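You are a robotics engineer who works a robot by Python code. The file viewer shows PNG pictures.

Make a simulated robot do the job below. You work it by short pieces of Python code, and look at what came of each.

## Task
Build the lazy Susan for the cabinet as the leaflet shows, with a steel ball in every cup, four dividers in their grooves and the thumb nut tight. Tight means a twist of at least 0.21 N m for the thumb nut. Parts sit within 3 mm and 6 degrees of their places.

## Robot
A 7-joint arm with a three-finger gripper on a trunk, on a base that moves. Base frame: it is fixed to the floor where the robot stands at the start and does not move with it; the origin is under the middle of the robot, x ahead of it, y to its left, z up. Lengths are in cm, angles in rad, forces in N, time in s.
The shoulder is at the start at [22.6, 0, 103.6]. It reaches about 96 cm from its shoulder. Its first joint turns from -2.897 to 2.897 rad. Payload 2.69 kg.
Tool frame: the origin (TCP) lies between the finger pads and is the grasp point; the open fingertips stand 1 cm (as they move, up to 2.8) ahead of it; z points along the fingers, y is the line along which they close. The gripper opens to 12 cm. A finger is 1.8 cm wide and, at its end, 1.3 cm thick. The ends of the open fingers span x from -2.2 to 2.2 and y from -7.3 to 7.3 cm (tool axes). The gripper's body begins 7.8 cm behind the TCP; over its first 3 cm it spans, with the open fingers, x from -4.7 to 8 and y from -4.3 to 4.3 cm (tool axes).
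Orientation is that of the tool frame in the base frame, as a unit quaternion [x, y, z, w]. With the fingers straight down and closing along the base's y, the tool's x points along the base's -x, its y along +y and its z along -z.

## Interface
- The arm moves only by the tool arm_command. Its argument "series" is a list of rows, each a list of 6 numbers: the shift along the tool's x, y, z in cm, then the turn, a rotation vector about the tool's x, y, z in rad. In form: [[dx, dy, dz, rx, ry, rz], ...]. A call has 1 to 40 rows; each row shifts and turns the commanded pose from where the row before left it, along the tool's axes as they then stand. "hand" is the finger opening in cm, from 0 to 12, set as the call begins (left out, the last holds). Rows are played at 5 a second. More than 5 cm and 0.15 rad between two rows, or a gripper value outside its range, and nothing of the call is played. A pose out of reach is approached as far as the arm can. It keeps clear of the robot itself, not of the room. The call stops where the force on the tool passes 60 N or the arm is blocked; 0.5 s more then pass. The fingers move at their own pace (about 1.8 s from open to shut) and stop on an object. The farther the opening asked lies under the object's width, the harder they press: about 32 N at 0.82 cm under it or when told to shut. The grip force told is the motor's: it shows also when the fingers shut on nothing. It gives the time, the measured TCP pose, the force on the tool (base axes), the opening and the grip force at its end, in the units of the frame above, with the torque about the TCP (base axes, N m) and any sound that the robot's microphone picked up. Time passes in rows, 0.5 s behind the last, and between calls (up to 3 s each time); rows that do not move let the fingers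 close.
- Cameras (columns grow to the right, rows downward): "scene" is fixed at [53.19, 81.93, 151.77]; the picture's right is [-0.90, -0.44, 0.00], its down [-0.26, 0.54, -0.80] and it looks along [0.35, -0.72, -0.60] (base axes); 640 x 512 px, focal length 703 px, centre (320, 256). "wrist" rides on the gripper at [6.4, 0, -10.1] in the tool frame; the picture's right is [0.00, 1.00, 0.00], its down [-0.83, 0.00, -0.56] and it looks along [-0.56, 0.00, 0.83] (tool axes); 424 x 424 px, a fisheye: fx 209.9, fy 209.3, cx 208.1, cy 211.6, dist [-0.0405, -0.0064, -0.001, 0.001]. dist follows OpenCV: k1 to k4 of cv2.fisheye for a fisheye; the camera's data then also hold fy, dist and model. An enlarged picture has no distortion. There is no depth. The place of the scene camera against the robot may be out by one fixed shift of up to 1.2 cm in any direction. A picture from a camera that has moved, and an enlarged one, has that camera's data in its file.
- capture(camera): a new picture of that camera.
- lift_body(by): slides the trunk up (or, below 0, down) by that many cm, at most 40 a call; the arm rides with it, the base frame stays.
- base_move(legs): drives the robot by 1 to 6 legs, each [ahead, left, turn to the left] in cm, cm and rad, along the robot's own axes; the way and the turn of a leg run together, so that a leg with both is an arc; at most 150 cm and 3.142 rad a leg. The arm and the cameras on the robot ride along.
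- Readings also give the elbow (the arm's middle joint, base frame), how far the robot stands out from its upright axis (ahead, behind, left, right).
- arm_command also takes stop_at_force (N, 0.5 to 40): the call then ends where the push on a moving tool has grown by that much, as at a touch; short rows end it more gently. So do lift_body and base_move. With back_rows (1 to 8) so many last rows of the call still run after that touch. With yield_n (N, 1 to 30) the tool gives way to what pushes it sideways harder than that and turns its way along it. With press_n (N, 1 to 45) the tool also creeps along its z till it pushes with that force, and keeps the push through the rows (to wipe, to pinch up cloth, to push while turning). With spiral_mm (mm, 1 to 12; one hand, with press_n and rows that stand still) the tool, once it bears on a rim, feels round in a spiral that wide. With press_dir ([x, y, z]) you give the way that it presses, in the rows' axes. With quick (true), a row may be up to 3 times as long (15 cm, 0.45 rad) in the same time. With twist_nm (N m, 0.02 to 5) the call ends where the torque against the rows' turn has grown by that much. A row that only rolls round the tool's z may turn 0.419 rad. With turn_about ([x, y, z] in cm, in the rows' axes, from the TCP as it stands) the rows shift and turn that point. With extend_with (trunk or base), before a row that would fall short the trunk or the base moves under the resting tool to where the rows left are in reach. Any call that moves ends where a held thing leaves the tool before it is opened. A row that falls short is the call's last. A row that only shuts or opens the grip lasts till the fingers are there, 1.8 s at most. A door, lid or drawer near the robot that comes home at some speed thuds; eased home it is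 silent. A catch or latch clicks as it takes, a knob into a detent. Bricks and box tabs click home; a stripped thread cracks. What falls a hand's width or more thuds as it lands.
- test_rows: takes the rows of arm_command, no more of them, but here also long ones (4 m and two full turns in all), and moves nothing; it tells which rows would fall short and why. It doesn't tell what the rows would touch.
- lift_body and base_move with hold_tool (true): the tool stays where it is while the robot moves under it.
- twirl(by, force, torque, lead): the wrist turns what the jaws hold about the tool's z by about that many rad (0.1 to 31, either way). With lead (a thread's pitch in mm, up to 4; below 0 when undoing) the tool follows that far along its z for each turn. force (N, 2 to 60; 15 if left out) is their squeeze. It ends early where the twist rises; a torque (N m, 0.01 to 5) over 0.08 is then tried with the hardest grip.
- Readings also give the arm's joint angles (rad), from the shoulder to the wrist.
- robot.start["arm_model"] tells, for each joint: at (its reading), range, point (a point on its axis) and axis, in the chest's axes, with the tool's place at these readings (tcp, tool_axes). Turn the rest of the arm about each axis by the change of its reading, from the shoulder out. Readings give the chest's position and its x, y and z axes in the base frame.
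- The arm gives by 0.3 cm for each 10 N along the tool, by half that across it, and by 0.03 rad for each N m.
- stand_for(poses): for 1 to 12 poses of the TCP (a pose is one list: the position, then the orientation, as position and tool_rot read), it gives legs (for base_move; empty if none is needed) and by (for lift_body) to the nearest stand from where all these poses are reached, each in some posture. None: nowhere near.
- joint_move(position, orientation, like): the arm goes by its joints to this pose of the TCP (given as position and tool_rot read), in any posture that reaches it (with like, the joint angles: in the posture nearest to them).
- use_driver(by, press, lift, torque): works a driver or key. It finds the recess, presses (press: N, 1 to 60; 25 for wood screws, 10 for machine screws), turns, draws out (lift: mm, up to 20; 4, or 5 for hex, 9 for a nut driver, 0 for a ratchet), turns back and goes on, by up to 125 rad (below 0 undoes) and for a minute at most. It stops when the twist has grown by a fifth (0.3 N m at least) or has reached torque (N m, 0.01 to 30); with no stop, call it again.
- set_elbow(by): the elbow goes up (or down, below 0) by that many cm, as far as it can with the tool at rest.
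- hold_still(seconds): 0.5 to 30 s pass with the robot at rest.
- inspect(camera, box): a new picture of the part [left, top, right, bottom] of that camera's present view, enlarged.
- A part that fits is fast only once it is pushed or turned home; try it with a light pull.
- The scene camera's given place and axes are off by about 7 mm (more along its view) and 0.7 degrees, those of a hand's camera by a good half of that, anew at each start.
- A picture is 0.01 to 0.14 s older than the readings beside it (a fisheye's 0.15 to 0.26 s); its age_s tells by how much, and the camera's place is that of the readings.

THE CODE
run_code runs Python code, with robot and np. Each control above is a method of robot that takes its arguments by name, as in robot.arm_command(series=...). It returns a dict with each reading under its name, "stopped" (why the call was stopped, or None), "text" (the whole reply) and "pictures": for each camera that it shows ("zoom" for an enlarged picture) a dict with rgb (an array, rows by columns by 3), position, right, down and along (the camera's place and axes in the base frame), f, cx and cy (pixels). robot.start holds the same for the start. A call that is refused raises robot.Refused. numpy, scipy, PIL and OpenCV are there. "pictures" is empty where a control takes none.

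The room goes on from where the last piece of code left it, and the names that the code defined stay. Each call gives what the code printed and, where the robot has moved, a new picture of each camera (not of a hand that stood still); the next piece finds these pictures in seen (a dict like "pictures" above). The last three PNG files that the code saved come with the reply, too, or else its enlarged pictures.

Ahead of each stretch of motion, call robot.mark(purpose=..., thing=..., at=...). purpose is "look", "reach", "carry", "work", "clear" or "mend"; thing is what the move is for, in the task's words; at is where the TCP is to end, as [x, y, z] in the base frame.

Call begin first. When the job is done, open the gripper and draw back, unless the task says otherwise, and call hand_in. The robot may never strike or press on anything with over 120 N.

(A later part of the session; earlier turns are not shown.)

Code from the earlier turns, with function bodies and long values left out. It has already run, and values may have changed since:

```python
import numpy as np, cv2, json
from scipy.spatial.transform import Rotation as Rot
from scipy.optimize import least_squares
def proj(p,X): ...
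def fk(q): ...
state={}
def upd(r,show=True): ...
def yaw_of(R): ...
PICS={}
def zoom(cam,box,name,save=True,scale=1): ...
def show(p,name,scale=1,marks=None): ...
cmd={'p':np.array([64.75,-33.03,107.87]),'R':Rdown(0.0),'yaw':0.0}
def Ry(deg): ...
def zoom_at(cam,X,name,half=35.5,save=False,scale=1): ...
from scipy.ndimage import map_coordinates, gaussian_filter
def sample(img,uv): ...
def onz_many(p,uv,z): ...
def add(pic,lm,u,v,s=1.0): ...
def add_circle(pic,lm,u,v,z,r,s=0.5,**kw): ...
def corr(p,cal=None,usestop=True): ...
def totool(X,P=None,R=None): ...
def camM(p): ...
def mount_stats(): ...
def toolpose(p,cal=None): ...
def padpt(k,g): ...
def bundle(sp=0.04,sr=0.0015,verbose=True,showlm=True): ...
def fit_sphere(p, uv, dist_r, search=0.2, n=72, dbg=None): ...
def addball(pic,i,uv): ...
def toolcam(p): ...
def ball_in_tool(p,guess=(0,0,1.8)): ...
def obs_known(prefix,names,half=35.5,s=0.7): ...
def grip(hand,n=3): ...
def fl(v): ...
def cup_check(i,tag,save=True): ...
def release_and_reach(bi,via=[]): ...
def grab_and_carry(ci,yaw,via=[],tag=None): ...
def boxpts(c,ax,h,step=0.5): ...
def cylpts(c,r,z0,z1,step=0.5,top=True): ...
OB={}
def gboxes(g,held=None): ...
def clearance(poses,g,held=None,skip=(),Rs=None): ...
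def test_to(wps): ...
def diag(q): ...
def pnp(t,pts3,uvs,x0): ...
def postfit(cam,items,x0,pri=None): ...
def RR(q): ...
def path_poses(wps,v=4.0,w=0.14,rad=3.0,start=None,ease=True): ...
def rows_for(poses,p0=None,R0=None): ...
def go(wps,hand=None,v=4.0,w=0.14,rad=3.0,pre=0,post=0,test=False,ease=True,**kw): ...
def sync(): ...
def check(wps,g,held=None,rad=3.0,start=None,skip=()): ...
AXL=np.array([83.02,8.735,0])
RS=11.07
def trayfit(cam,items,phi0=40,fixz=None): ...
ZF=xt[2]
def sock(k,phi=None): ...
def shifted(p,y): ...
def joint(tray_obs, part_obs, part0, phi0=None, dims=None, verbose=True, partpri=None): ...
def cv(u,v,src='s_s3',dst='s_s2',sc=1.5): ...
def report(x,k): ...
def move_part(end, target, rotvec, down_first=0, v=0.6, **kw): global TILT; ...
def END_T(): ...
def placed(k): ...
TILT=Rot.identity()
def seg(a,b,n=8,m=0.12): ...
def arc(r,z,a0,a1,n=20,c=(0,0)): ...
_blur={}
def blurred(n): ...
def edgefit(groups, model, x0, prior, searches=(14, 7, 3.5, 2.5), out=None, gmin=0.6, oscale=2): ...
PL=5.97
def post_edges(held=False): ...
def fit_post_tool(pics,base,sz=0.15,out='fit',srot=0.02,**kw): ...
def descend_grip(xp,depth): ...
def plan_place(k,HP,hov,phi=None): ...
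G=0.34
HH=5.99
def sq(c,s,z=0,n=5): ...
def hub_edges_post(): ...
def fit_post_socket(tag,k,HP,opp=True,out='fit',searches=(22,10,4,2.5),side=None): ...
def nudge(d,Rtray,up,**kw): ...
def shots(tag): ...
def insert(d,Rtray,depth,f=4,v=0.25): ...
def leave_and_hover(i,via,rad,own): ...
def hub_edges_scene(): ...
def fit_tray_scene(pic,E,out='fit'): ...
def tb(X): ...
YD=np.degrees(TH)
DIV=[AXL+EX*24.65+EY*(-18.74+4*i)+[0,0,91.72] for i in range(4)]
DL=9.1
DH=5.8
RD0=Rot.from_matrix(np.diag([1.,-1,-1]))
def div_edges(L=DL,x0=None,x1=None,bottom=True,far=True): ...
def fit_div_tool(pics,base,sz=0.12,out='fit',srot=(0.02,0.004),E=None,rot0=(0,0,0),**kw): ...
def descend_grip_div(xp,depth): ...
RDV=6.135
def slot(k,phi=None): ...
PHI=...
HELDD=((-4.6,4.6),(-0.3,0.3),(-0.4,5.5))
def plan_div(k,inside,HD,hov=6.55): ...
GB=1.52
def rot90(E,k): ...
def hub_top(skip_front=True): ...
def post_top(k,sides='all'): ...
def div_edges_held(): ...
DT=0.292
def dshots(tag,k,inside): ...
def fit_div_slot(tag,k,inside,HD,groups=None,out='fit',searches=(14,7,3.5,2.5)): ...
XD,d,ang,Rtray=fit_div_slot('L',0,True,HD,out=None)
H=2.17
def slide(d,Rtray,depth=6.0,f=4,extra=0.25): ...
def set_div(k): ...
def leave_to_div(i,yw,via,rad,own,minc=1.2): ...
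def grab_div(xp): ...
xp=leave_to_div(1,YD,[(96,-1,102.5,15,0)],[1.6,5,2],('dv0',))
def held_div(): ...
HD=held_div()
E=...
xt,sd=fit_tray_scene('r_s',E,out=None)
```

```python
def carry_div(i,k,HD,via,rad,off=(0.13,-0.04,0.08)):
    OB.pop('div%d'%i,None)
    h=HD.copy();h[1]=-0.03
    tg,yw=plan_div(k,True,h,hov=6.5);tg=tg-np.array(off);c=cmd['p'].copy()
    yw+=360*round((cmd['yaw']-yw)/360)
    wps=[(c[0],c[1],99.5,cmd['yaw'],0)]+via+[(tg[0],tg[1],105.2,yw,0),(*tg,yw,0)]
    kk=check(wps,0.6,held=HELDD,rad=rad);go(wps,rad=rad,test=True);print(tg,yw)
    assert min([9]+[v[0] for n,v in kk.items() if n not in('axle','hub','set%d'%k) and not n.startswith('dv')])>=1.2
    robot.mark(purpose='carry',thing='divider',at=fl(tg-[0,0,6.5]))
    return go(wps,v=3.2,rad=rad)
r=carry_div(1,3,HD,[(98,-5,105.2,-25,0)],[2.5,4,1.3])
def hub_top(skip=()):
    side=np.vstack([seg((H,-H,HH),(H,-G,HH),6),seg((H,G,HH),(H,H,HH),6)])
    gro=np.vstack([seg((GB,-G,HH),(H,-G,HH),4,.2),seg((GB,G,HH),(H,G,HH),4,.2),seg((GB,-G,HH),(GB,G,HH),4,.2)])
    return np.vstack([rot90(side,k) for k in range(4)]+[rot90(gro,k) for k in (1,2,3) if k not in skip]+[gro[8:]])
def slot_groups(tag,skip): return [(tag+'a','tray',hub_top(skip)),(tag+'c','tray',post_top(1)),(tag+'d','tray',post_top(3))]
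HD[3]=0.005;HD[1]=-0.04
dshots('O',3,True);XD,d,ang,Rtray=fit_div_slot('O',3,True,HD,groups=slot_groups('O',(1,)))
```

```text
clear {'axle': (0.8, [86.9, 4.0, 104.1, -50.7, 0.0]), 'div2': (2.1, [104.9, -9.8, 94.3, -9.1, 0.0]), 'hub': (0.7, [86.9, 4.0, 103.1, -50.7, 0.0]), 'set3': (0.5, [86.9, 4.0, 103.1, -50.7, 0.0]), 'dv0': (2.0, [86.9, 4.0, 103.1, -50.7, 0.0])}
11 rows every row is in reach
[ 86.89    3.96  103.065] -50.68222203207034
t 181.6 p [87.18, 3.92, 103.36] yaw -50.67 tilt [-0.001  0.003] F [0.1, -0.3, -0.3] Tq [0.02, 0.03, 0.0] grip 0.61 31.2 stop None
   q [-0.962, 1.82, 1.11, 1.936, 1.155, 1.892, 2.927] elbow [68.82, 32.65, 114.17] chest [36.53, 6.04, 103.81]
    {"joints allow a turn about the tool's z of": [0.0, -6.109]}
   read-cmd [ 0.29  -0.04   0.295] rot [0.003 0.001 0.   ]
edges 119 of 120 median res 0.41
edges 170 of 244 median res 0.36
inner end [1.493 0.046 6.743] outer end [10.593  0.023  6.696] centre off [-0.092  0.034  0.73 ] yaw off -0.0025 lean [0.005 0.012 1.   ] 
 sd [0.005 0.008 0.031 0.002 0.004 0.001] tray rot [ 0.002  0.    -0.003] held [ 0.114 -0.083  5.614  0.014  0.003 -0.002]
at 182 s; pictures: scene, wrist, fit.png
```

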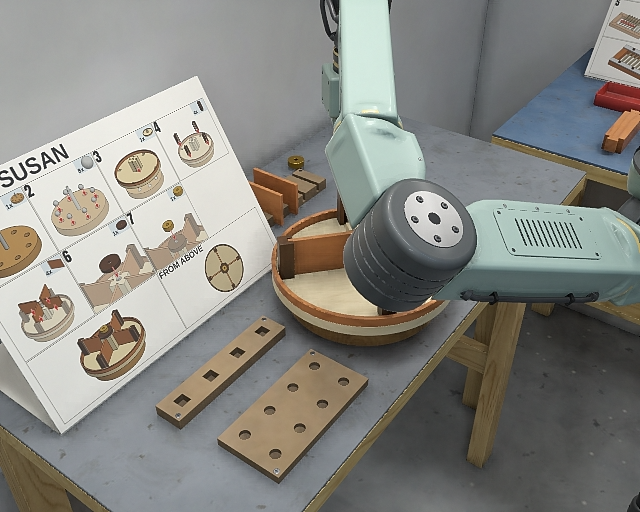

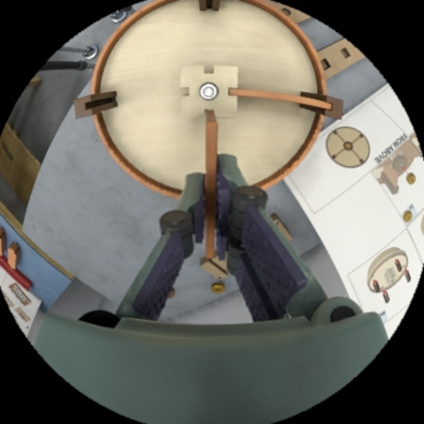

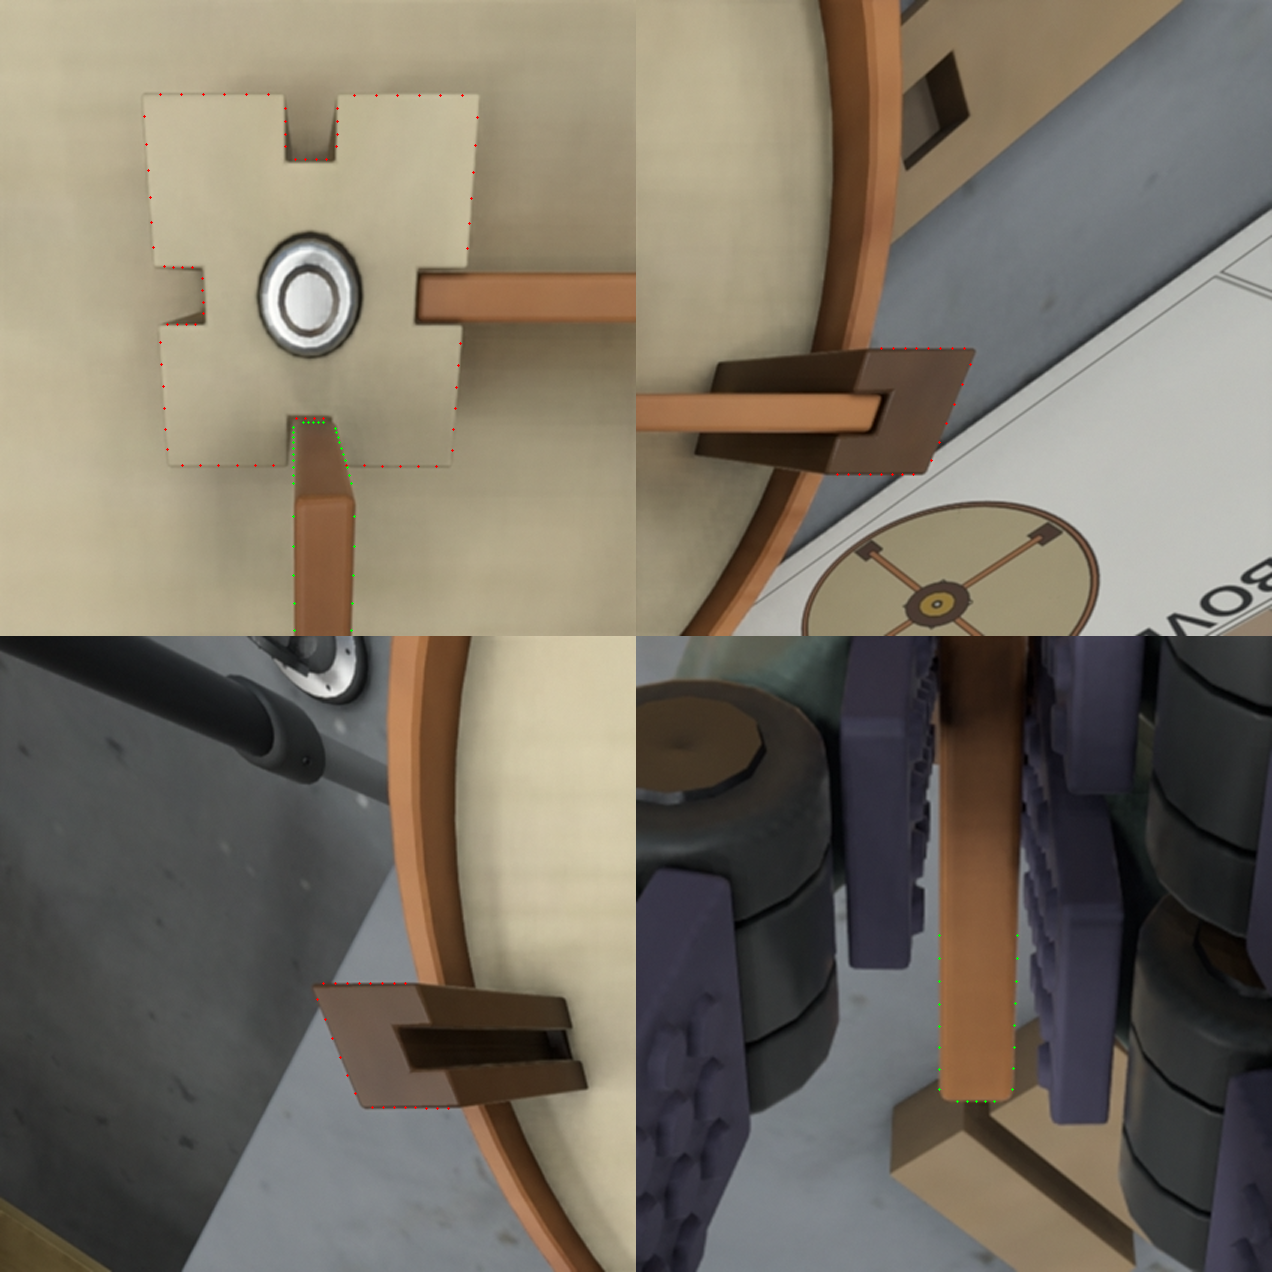

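```python
def lean_of(XD,Rtray): return Rtray.inv().apply((Rot.from_rotvec(XD[9:12])*RD0).apply([0,0,1.]))
def nudge2(d,Rtray,up,rv,arm,gain=1.0):
    # rv: turn in the slot's axes about the point arm (tool frame)
    global TILT
    Rn=cmd['R']*Rot.from_rotvec(Rtray.apply(rv))
    TILT=(Ry(cmd['yaw'])*Rot.from_euler('y',cmd['pitch'],degrees=True)).inv()*Rn
    p=cmd['p']+cmd['R'].apply(arm)-Rn.apply(arm)+cmd['R'].apply(Rtray.apply([-d[0]*gain,-d[1]*gain,0]));p[2]=cmd['p'][2]-(d[2]-up)
    return go([(*p,cmd['yaw'],cmd['pitch'])],v=0.4)
ln=lean_of(XD,Rtray)
nudge2(d,Rtray,0.22,np.array([ln[1],-ln[0]*0.5,-ang])*0.8,XD[6:9])
HD=XD[6:].copy()
dshots('P',3,True);XD,d,ang,Rtray=fit_div_slot('P',3,True,HD,groups=slot_groups('P',(1,)),out=None)
show(PICS['Pa'],'t1',2)
```

```text
t 183.2 p [87.01, 3.87, 102.87] yaw -50.67 tilt [0.009 0.005] F [0.4, 0.3, 0.5] Tq [0.0, -0.01, 0.03] grip 0.61 31.0 stop None
   q [-0.965, 1.813, 1.115, 1.951, 1.168, 1.883, 2.922] elbow [69.09, 32.55, 114.14] chest [36.51, 6.04, 103.81]
    {"joints allow a turn about the tool's z of": [0.0, -6.109]}
   read-cmd [0.135 0.027 0.314] rot [ 0.    -0.    -0.002]
edges 120 of 120 median res 0.40
edges 168 of 244 median res 0.33
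inner end [1.577 0.004 6.159] outer end [10.677 -0.012  6.151] centre off [-0.008 -0.004  0.165] yaw off -0.0017 lean [0.001 0.008 1.   ] 
 sd [0.005 0.008 0.031 0.002 0.004 0.001] tray rot [ 0.002  0.    -0.002] held [ 0.126 -0.116  5.605  0.02   0.003 -0.002]
at 183 s; pictures: scene, wrist, t1.png
```

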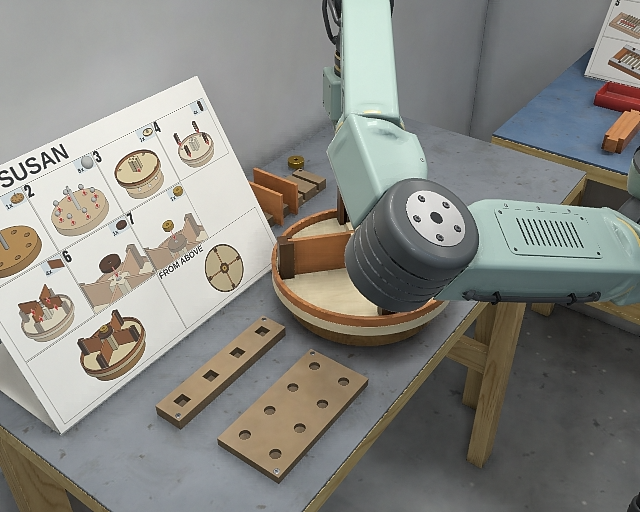

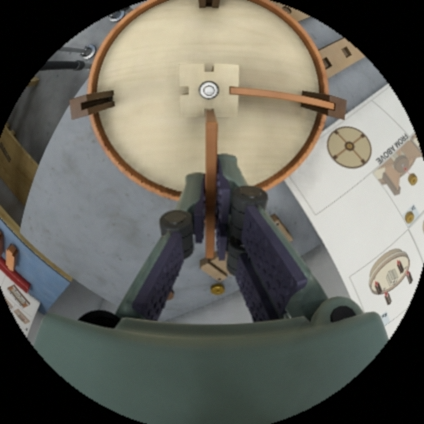

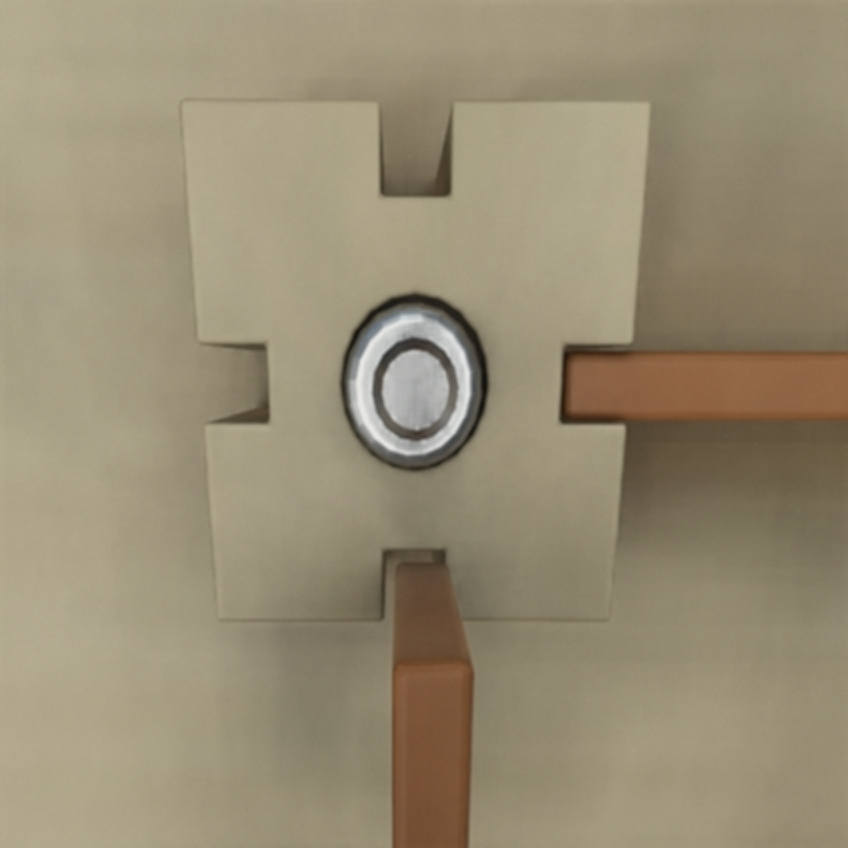

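```python
p=zoom('wrist',[192,100,228,136],'P_z',scale=2.5)
t=toolcam(p);Rq=Rot.from_rotvec(XD[9:12])*RD0
print(proj(t,[XD[6:9]+Rq.apply([DL/2,s_*DT,z]) for z in (0,DH) for s_ in(1,-1)])*2.5,p['f'])
```

```text
[[429.33  360.24 ]
 [593.606 360.855]
 [442.313 659.602]
 [691.644 660.206]] 1581.7
at 183 s; pictures: P_z.png
```

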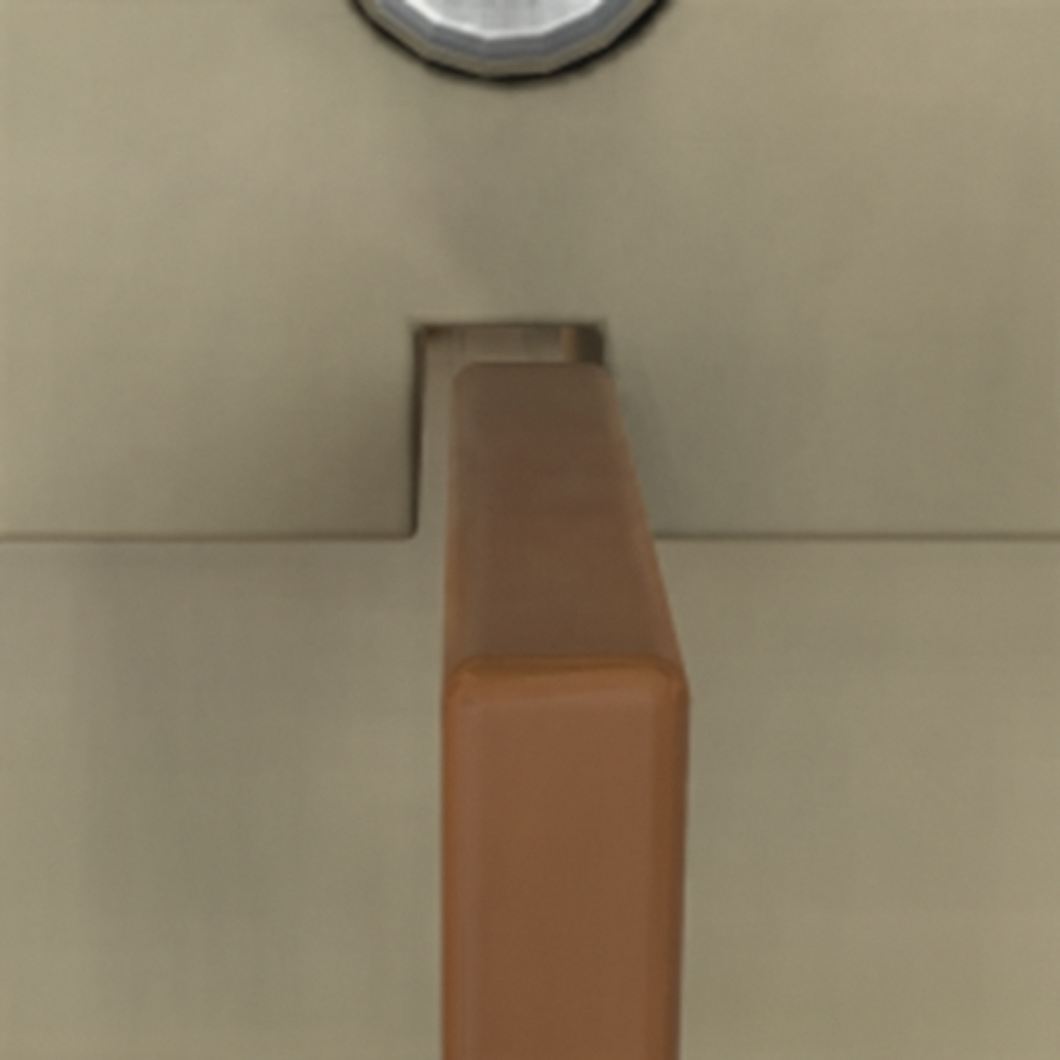

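```python
robot.mark(purpose='work',thing='divider',at=fl(cmd['p']-[0,0,6.2]))
r=slide(np.array([0.02,0.085,0.17]),Rtray)
zoom('wrist',[165,70,255,160],'Q_a',scale=1.5)
```

```text
t 187.5 p [87.01, 3.67, 96.98] yaw -50.67 tilt [0.009 0.005] F [-0.9, 0.6, 0.7] Tq [0.01, -0.02, -0.01] grip 0.61 31.0 stop stopped in row 18: the force on the tool changed by as much as was asked; the commanded pose now lies on the row's line, as far along as the tool got
   q [-1.002, 1.785, 1.243, 2.042, 1.236, 1.758, 2.922] elbow [68.15, 33.7, 112.47] chest [36.56, 5.98, 103.79]
    {"joints allow a turn about the tool's z of": [0.0, -6.109], 'stopped in row 18': "the force on the tool changed by as much as was asked; the commanded pose now lies on the row's line, as far along as the tool got"}
sank 5.890000000000001 needed 6.17
at 187 s; pictures: scene, wrist, Q_a.png
```

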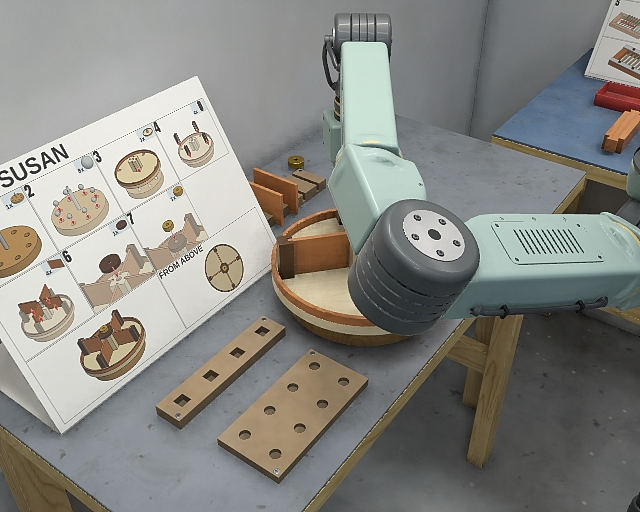

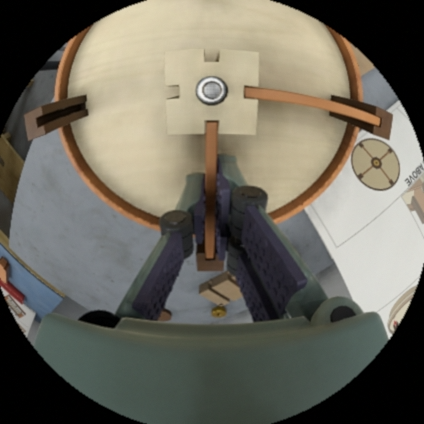

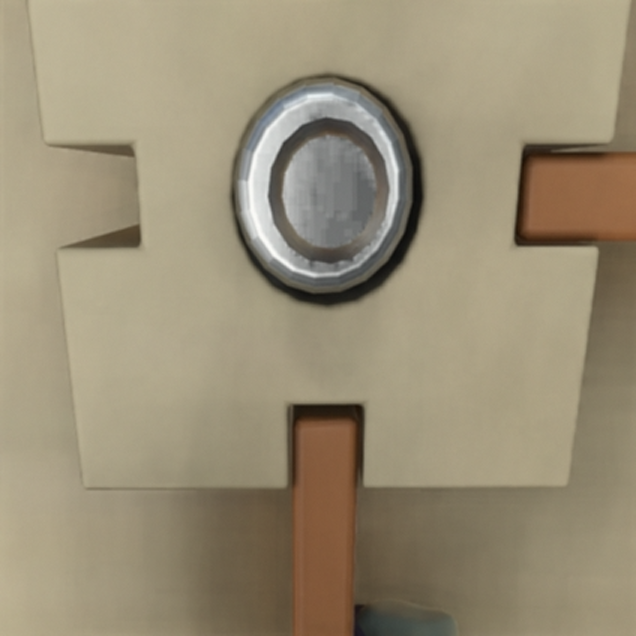

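```python
set_div(3);TILT=Rot.identity();GB=1.50
def grab_div(xp):
    assert np.abs(xp[:2]).max()<0.45
    y_top=xp[1]+4.5*xp[3]
    m=cmd['p']+cmd['R'].apply([xp[0]*0.8,y_top,0]);y=cmd['yaw']-np.degrees(xp[5])*0.7
    go([(m[0],m[1],m[2]-1.2,y,0),(m[0],m[1],m[2]-(xp[2]-5.4),y,0)],v=1.8,rad=1)
    grip(0.0,3)
    zoom('wrist',[172,95,243,166],'J_a',save=False);zoom('wrist',[172,205,243,276],'J_b',save=False)
    return held_div()
xp=leave_to_div(2,YD,[(97,-1,102.5,-25,0)],[1.6,4,2],('dv3',))
HD=grab_div(xp)
zoom('scene',[160,0,400,192],'R_s',scale=1.5)
```

```text
clear {'axle': (3.3, [86.8, 3.8, 97.6, -50.7, 0.0]), 'div2': (1.3, [105.5, -5.8, 95.3, -9.2, 0.0]), 'div3': (1.7, [105.5, -5.8, 95.3, -9.2, 0.0]), 'hub': (1.8, [86.8, 3.8, 97.6, -50.7, 0.0]), 'set3': (1.6, [86.8, 3.8, 97.6, -50.7, 0.0]), 'dv0': (3.7, [86.8, 3.8, 97.6, -50.7, 0.0]), 'dv3': (0.5, [86.8, 3.8, 98.6, -50.7, 0.0])}
10 rows every row is in reach
t 188.2 p [86.95, 3.75, 96.92] yaw -50.67 tilt [0.009 0.005] F [-0.3, -0.8, 0.2] Tq [0.02, 0.0, 0.02] grip 2.0 0.1 stop None
   q [-1.002, 1.787, 1.241, 2.04, 1.234, 1.758, 2.922] elbow [68.15, 33.7, 112.47] chest [36.56, 5.98, 103.79]
    {'mean force': [-0.28, 0.38, -0.25], "joints allow a turn about the tool's z of": [0.0, -6.109]}
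t 190.8 p [105.86, -5.68, 95.57] yaw -9.40 tilt [0.    0.004] F [-0.8, 0.1, 0.6] Tq [-0.02, -0.01, 0.01] grip 2.0 0.0 stop None
   q [-0.456, 1.843, 1.52, 1.26, 1.33, 1.702, 2.475] elbow [79.29, 18.15, 113.34] chest [36.57, 5.98, 103.79]
    {"joints allow a turn about the tool's z of": [0.524, -5.585]}
   read-cmd [0.332 0.088 0.27 ] rot [ 0.004 -0.    -0.004]
edges 78 of 158 median res 0.34
[ 0.146 -0.196  9.584  0.008  0.003 -0.001] [0.016 0.018 0.026 0.003 0.003 0.001] [ 0.188 -0.18   9.649]
t 192.2 p [105.64, -6.0, 91.29] yaw -9.40 tilt [0.002 0.004] F [-1.4, -0.5, 0.4] Tq [0.02, -0.01, 0.03] grip 2.0 0.1 stop None
   q [-0.471, 1.791, 1.555, 1.318, 1.367, 1.642, 2.449] elbow [79.43, 18.7, 111.64] chest [36.57, 5.99, 103.79]
    {"joints allow a turn about the tool's z of": [0.524, -5.585]}
   read-cmd [ 0.253 -0.091  0.174] rot [ 0.004 -0.002 -0.005]
t 193.3 p [105.64, -6.0, 91.29] yaw -9.40 tilt [0.002 0.004] F [-0.2, 1.1, 0.6] Tq [-0.01, 0.02, -0.02] grip 0.59 31.2 stop None
   q [-0.471, 1.791, 1.555, 1.318, 1.367, 1.642, 2.449] elbow [79.43, 18.7, 111.64] chest [36.57, 5.98, 103.79]
    {'mean force': [-0.1, 0.13, -0.02], "joints allow a turn about the tool's z of": [0.524, -5.585]}
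(230, np.float64(120.0)) (225, np.float64(335.0)) [0.039 5.29 ]
edges 59 of 124 median res 0.47
[ 0.036  0.004  5.317 -0.005  0.004 -0.002] [0.011 0.013 0.017 0.002 0.004 0.001] [0.004 0.002 0.   ]
at 193 s; pictures: scene, wrist, fit.png, R_s.png
```

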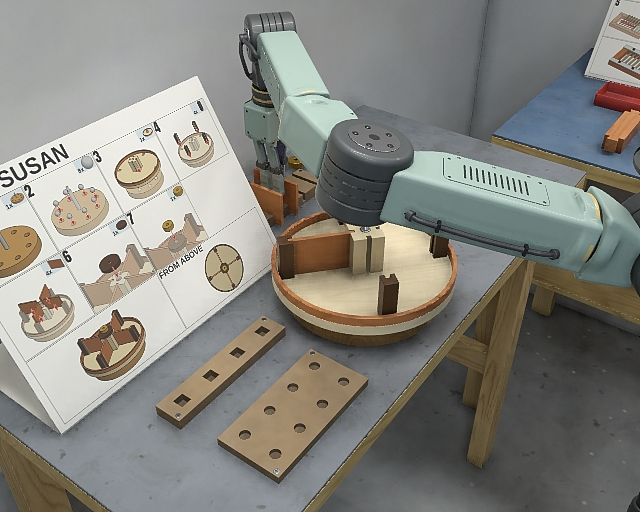

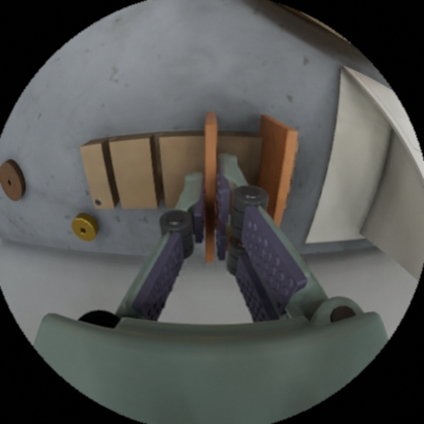

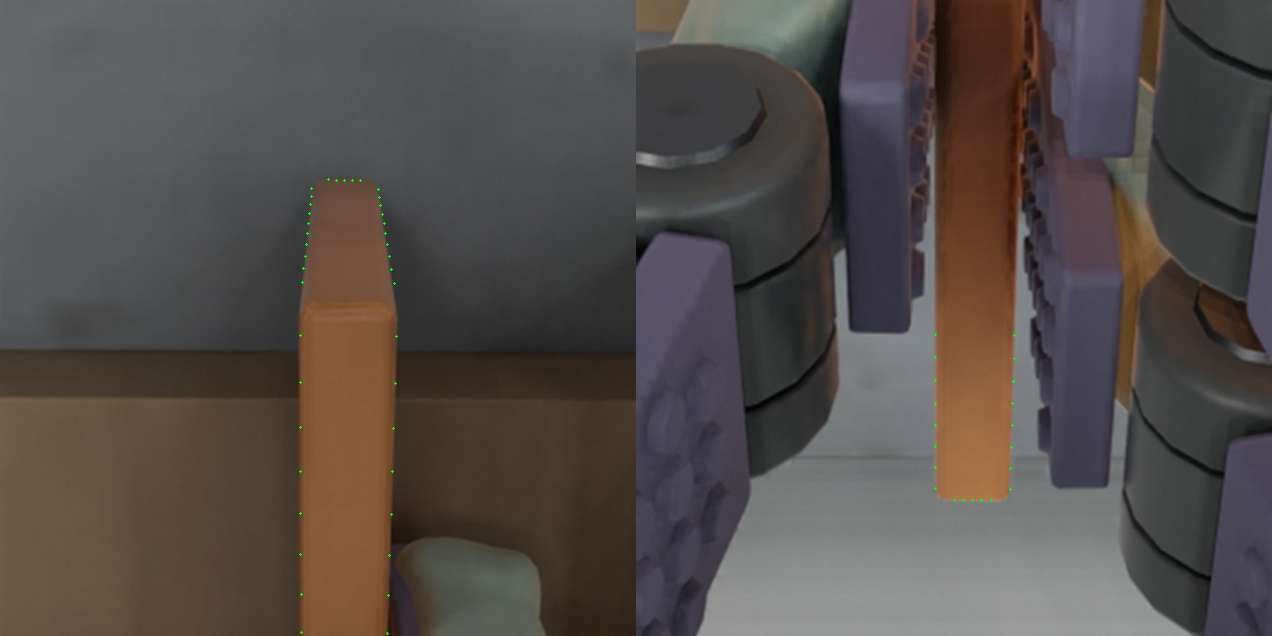

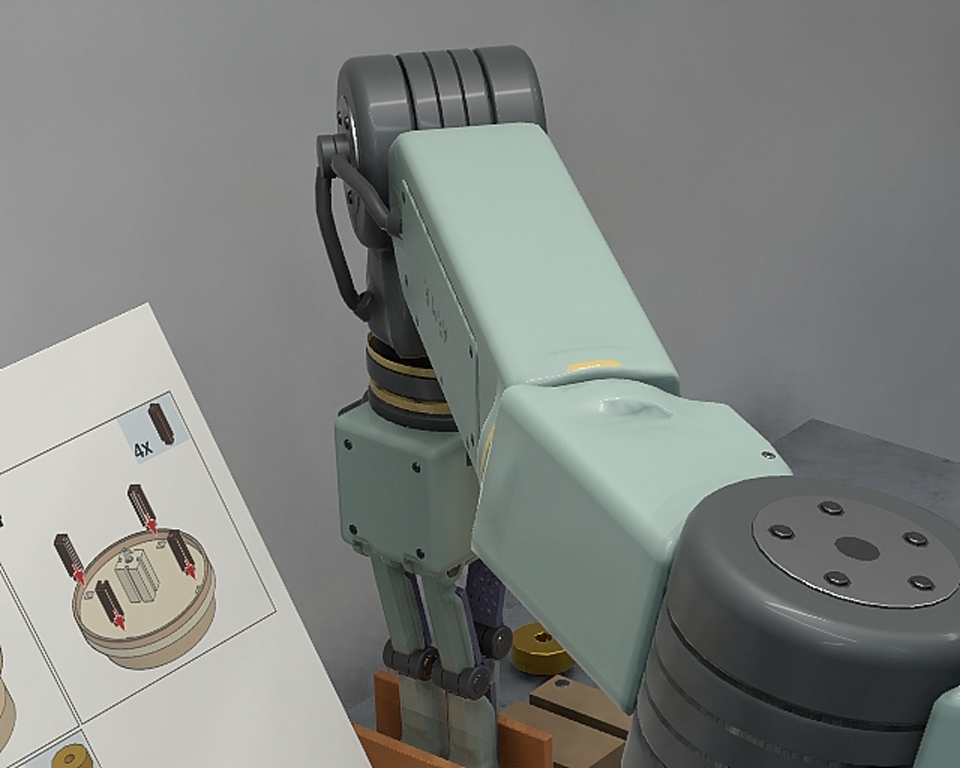

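```python
r=carry_div(2,1,HD,[(96,-1,106,25,0),(84,9.5,106.3,100,0)],[2.5,4,3,1.3],off=(0.17,-0.03,0.15))
def chroma_edges(tag):
    # lateral place of the held divider's lower near corner and of the groove, from a close view
    return zoom('wrist',[192,98,228,134],tag+'z',save=False)
def fit_slot_fixed(tag,k,HD,skip,out='fit'):
    # the tray from its edges; the divider from colour edges in a close view
    Rs=Rot.from_euler('z',PHI+90*k,degrees=True);Rt=state['R'].inv()*Rs
    ref=np.array([RDV,0,HH]);t0=totool(AXL+[0,0,ZF]+Rs.apply(ref));pics=[tag+c for c in 'abcdz']
    def model(x):
        R=Rot.from_rotvec(x[3:6])*Rt
        return {n:toolcam(PICS[n]) for n in pics},{'tray':(R,x[:3]-R.apply(ref)),'p':(Rot.from_rotvec(x[9:12])*RD0,x[6:9])}
    pri=lambda x:np.r_[(x[:3]-t0)/0.3,x[3:5]/0.004,x[5]/0.03,(x[6:9]-HD[:3])/[0.05,0.05,0.02],(x[9:12]-HD[3:])/[0.01,0.002,0.01]]
    gr=slot_groups(tag,skip)
    x,sd=edgefit(gr,model,np.r_[t0,0,0,0,HD],pri,searches=(14,7,3.5))
    im=gaussian_filter(PICS[tag+'z']['rgb'].astype(float),(1.5,1.5,0));ch=(im[...,0]-im[...,1])/(im[...,0]+im[...,1]+1)*900
    _blur[(tag+'z',id(PICS[tag+'z']['rgb']))]=np.stack([ch,0*ch,0*ch],-1)
    x,sd=edgefit(gr+[(tag+'z','p',div_edges_held()),(tag+'b','p',div_edges_held())],model,x,pri,searches=(8,4,3),out=out,oscale=1.5)
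    _,fr=model(x);R,t=fr['tray'];Rq,tq=fr['p']
    ends=np.array([R.inv().apply(tq+Rq.apply([s_*DL/2,0,0])-t) for s_ in (1,-1)])
    d=ends.mean(0)-ref;ang=(ends[1,1]-ends[0,1])/DL
    print('inner end',ends[0],'outer end',ends[1],'centre off',d,'yaw off %.4f'%ang,'lean',R.inv().apply(Rq.apply([0,0,1.])),'\n tray rot',x[3:6],'held',x[6:])
    return x,d,ang,R
dshots('S',1,True);chroma_edges('S');XD,d,ang,Rtray=fit_slot_fixed('S',1,HD,(2,3))
```

```text
clear {'axle': (0.9, [79.5, 13.0, 105.3, 126.0, 0.0]), 'div3': (2.2, [105.4, -5.9, 94.1, -9.1, 0.0]), 'hub': (0.3, [78.9, 13.5, 102.7, 129.3, 0.0]), 'set3': (3.5, [95.0, 0.0, 105.8, 32.3, 0.0]), 'set1': (0.2, [78.9, 13.5, 102.7, 129.3, 0.0]), 'dv0': (2.0, [78.9, 13.5, 102.7, 129.3, 0.0]), 'dv3': (3.3, [78.9, 13.5, 102.7, 129.3, 0.0])}
22 rows every row is in reach
[ 78.906  13.511 102.701] 129.3259318033178
t 198.3 p [79.07, 13.53, 102.99] yaw 129.18 tilt [-0.001  0.003] F [-0.1, -0.2, 0.4] Tq [-0.06, 0.01, 0.0] grip 0.59 32.0 stop None
   q [-1.443, 1.953, 1.077, 2.152, 0.977, 1.738, 0.03] elbow [53.69, 38.04, 118.35] chest [36.58, 6.0, 103.71]
    {"joints allow a turn about the tool's z of": [3.142, -0.175]}
   read-cmd [0.164 0.019 0.289] rot [ 0.003  0.001 -0.003]
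edges 108 of 108 median res 0.29
edges 153 of 232 median res 0.31
inner end [ 1.851 -0.025  6.892] outer end [10.951 -0.074  6.88 ] centre off [ 0.266 -0.049  0.896] yaw off -0.0053 lean [ 0.001 -0.002  1.   ] 
 tray rot [-0.001 -0.    -0.002] held [ 0.042  0.004  5.309 -0.004  0.004 -0.001]
at 198 s; pictures: scene, wrist, fit.png
```

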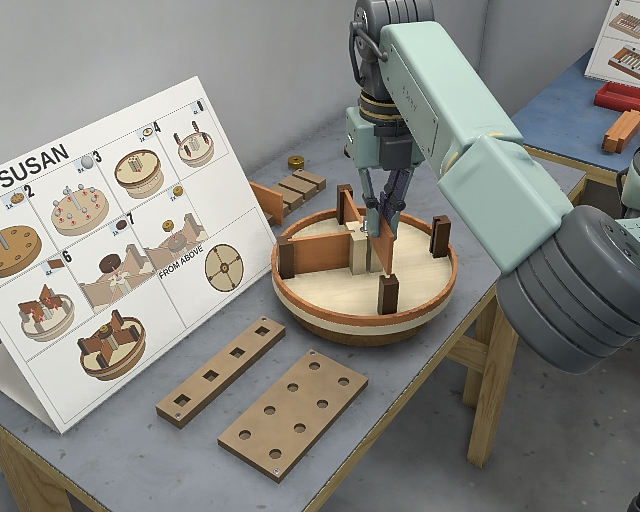

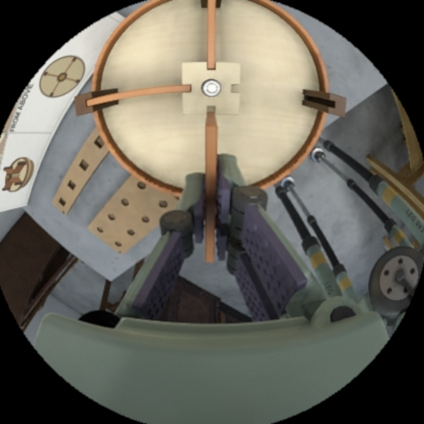

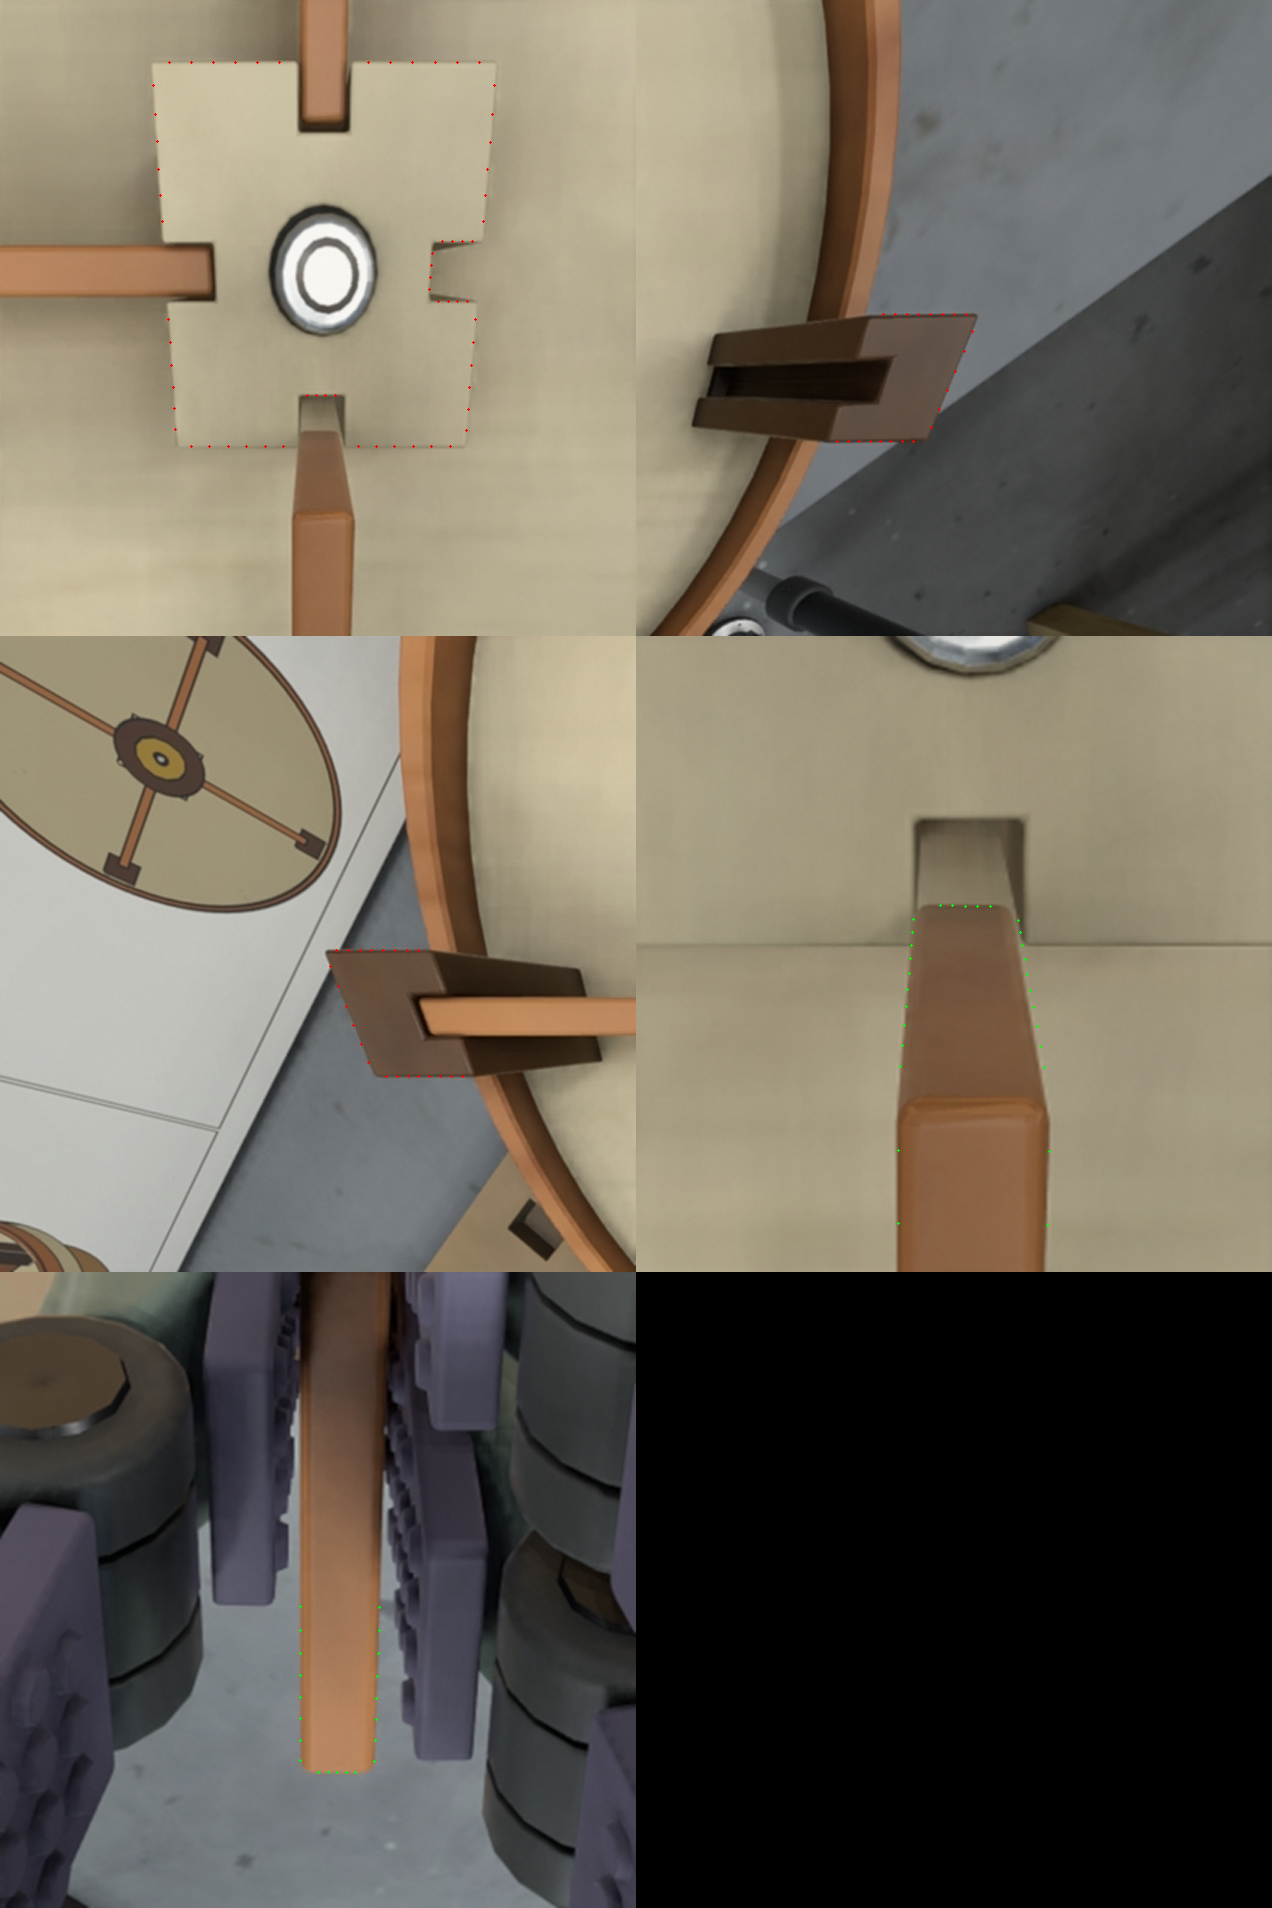

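```python
nudge2(d,Rtray,0.25,np.array([0,0,-ang]),XD[6:9])
HD=XD[6:].copy()
dshots('T',1,True);chroma_edges('T');XD,d,ang,Rtray=fit_slot_fixed('T',1,HD,(2,3),out=None)
show(PICS['Tz'],'t1',1.5)
zoom_at('scene',sock(1)+[0,0,6],'T_s',half=22,save=True,scale=1.5)
```

```text
t 199.2 p [79.2, 13.3, 102.35] yaw 129.79 tilt [-0.002  0.005] F [0.4, -0.8, 0.5] Tq [0.0, 0.01, -0.03] grip 0.59 30.7 stop None
   q [-1.438, 1.951, 1.091, 2.161, 0.986, 1.724, 0.014] elbow [54.14, 38.24, 118.75] chest [36.58, 6.0, 103.71]
    {"joints allow a turn about the tool's z of": [3.142, -0.175]}
   read-cmd [0.162 0.025 0.295] rot [0.005 0.002 0.003]
edges 108 of 108 median res 0.38
edges 154 of 232 median res 0.30
inner end [ 1.626 -0.034  6.099] outer end [10.726 -0.01   6.108] centre off [ 0.041 -0.022  0.113] yaw off 0.0026 lean [-0.001  0.002  1.   ] 
 tray rot [-0.001 -0.    -0.005] held [ 0.046 -0.01   5.303 -0.001  0.004 -0.002]
at 199 s; pictures: scene, wrist, t1.png, T_s.png
```

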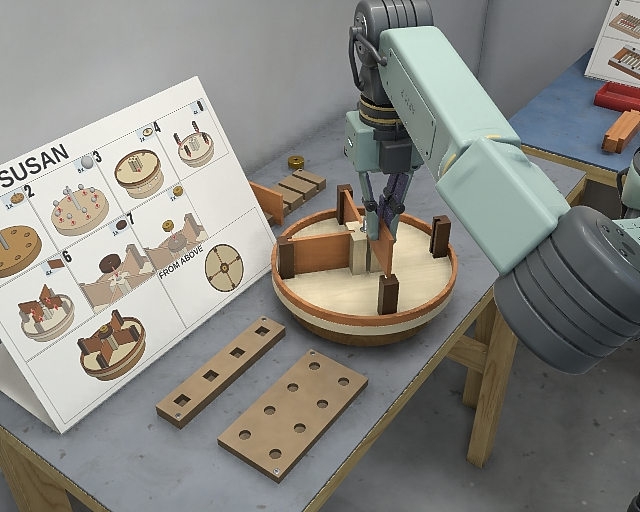

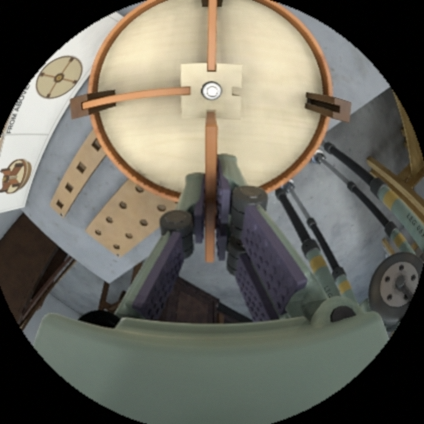

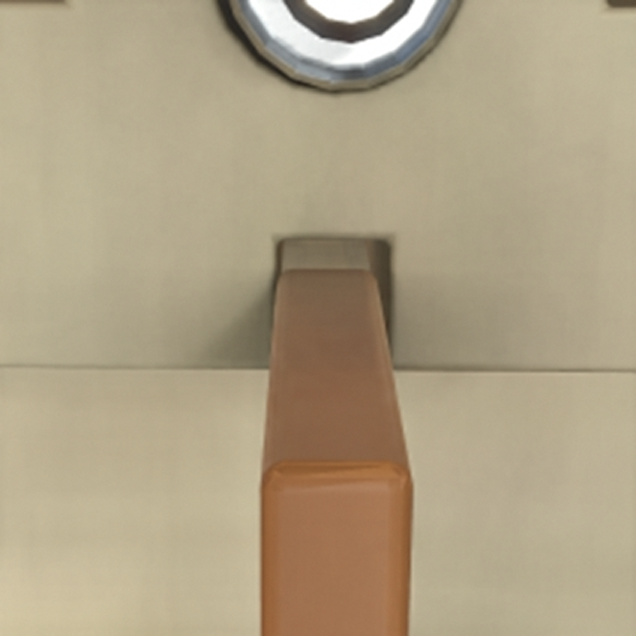

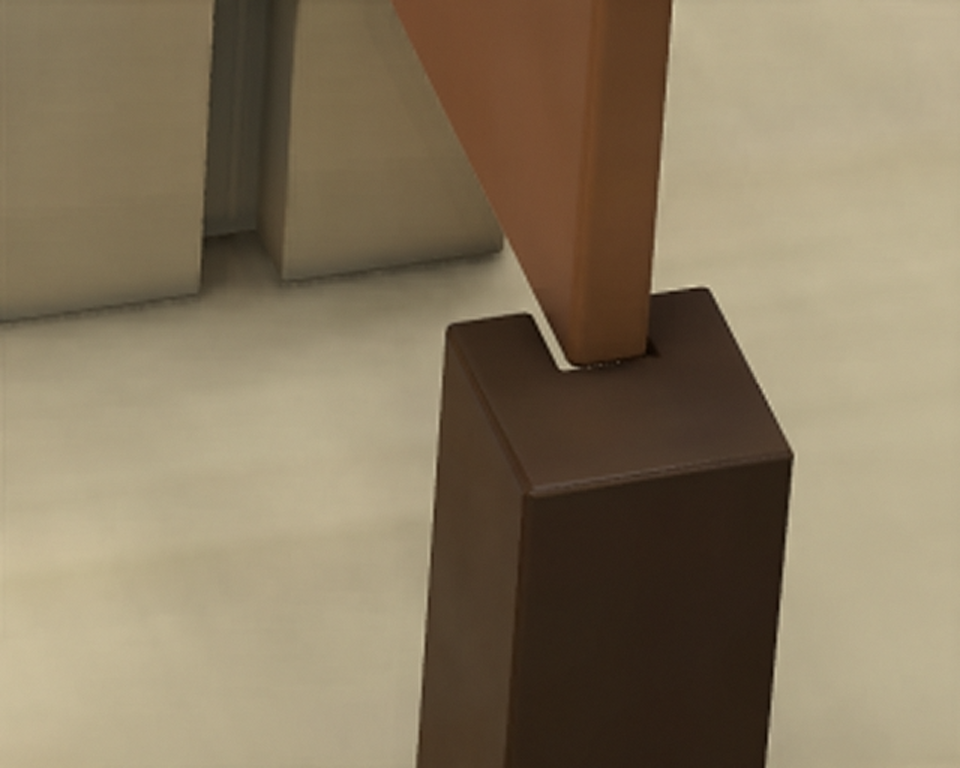

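```python
robot.mark(purpose='work',thing='divider',at=fl(cmd['p']-[0,0,6.1]))
r=slide(np.array([0.075,-0.015,0.11]),Rtray)
zoom('scene',[320,215,440,325],'U_s',scale=1.3)
```

```text
t 203.3 p [79.3, 13.14, 96.38] yaw 129.79 tilt [-0.001  0.003] F [-0.9, 0.5, 0.5] Tq [0.0, -0.03, -0.03] grip 0.59 31.1 stop stopped in row 18: the force on the tool changed by as much as was asked; the commanded pose now lies on the row's line, as far along as the tool got
   q [-1.438, 1.888, 1.208, 2.258, 1.098, 1.635, -0.016] elbow [54.18, 39.42, 116.13] chest [36.58, 6.01, 103.71]
    {"joints allow a turn about the tool's z of": [3.142, -0.349], 'stopped in row 18': "the force on the tool changed by as much as was asked; the commanded pose now lies on the row's line, as far along as the tool got"}
sank 5.969999999999999 needed 6.11
at 203 s; pictures: scene, wrist, U_s.png
```

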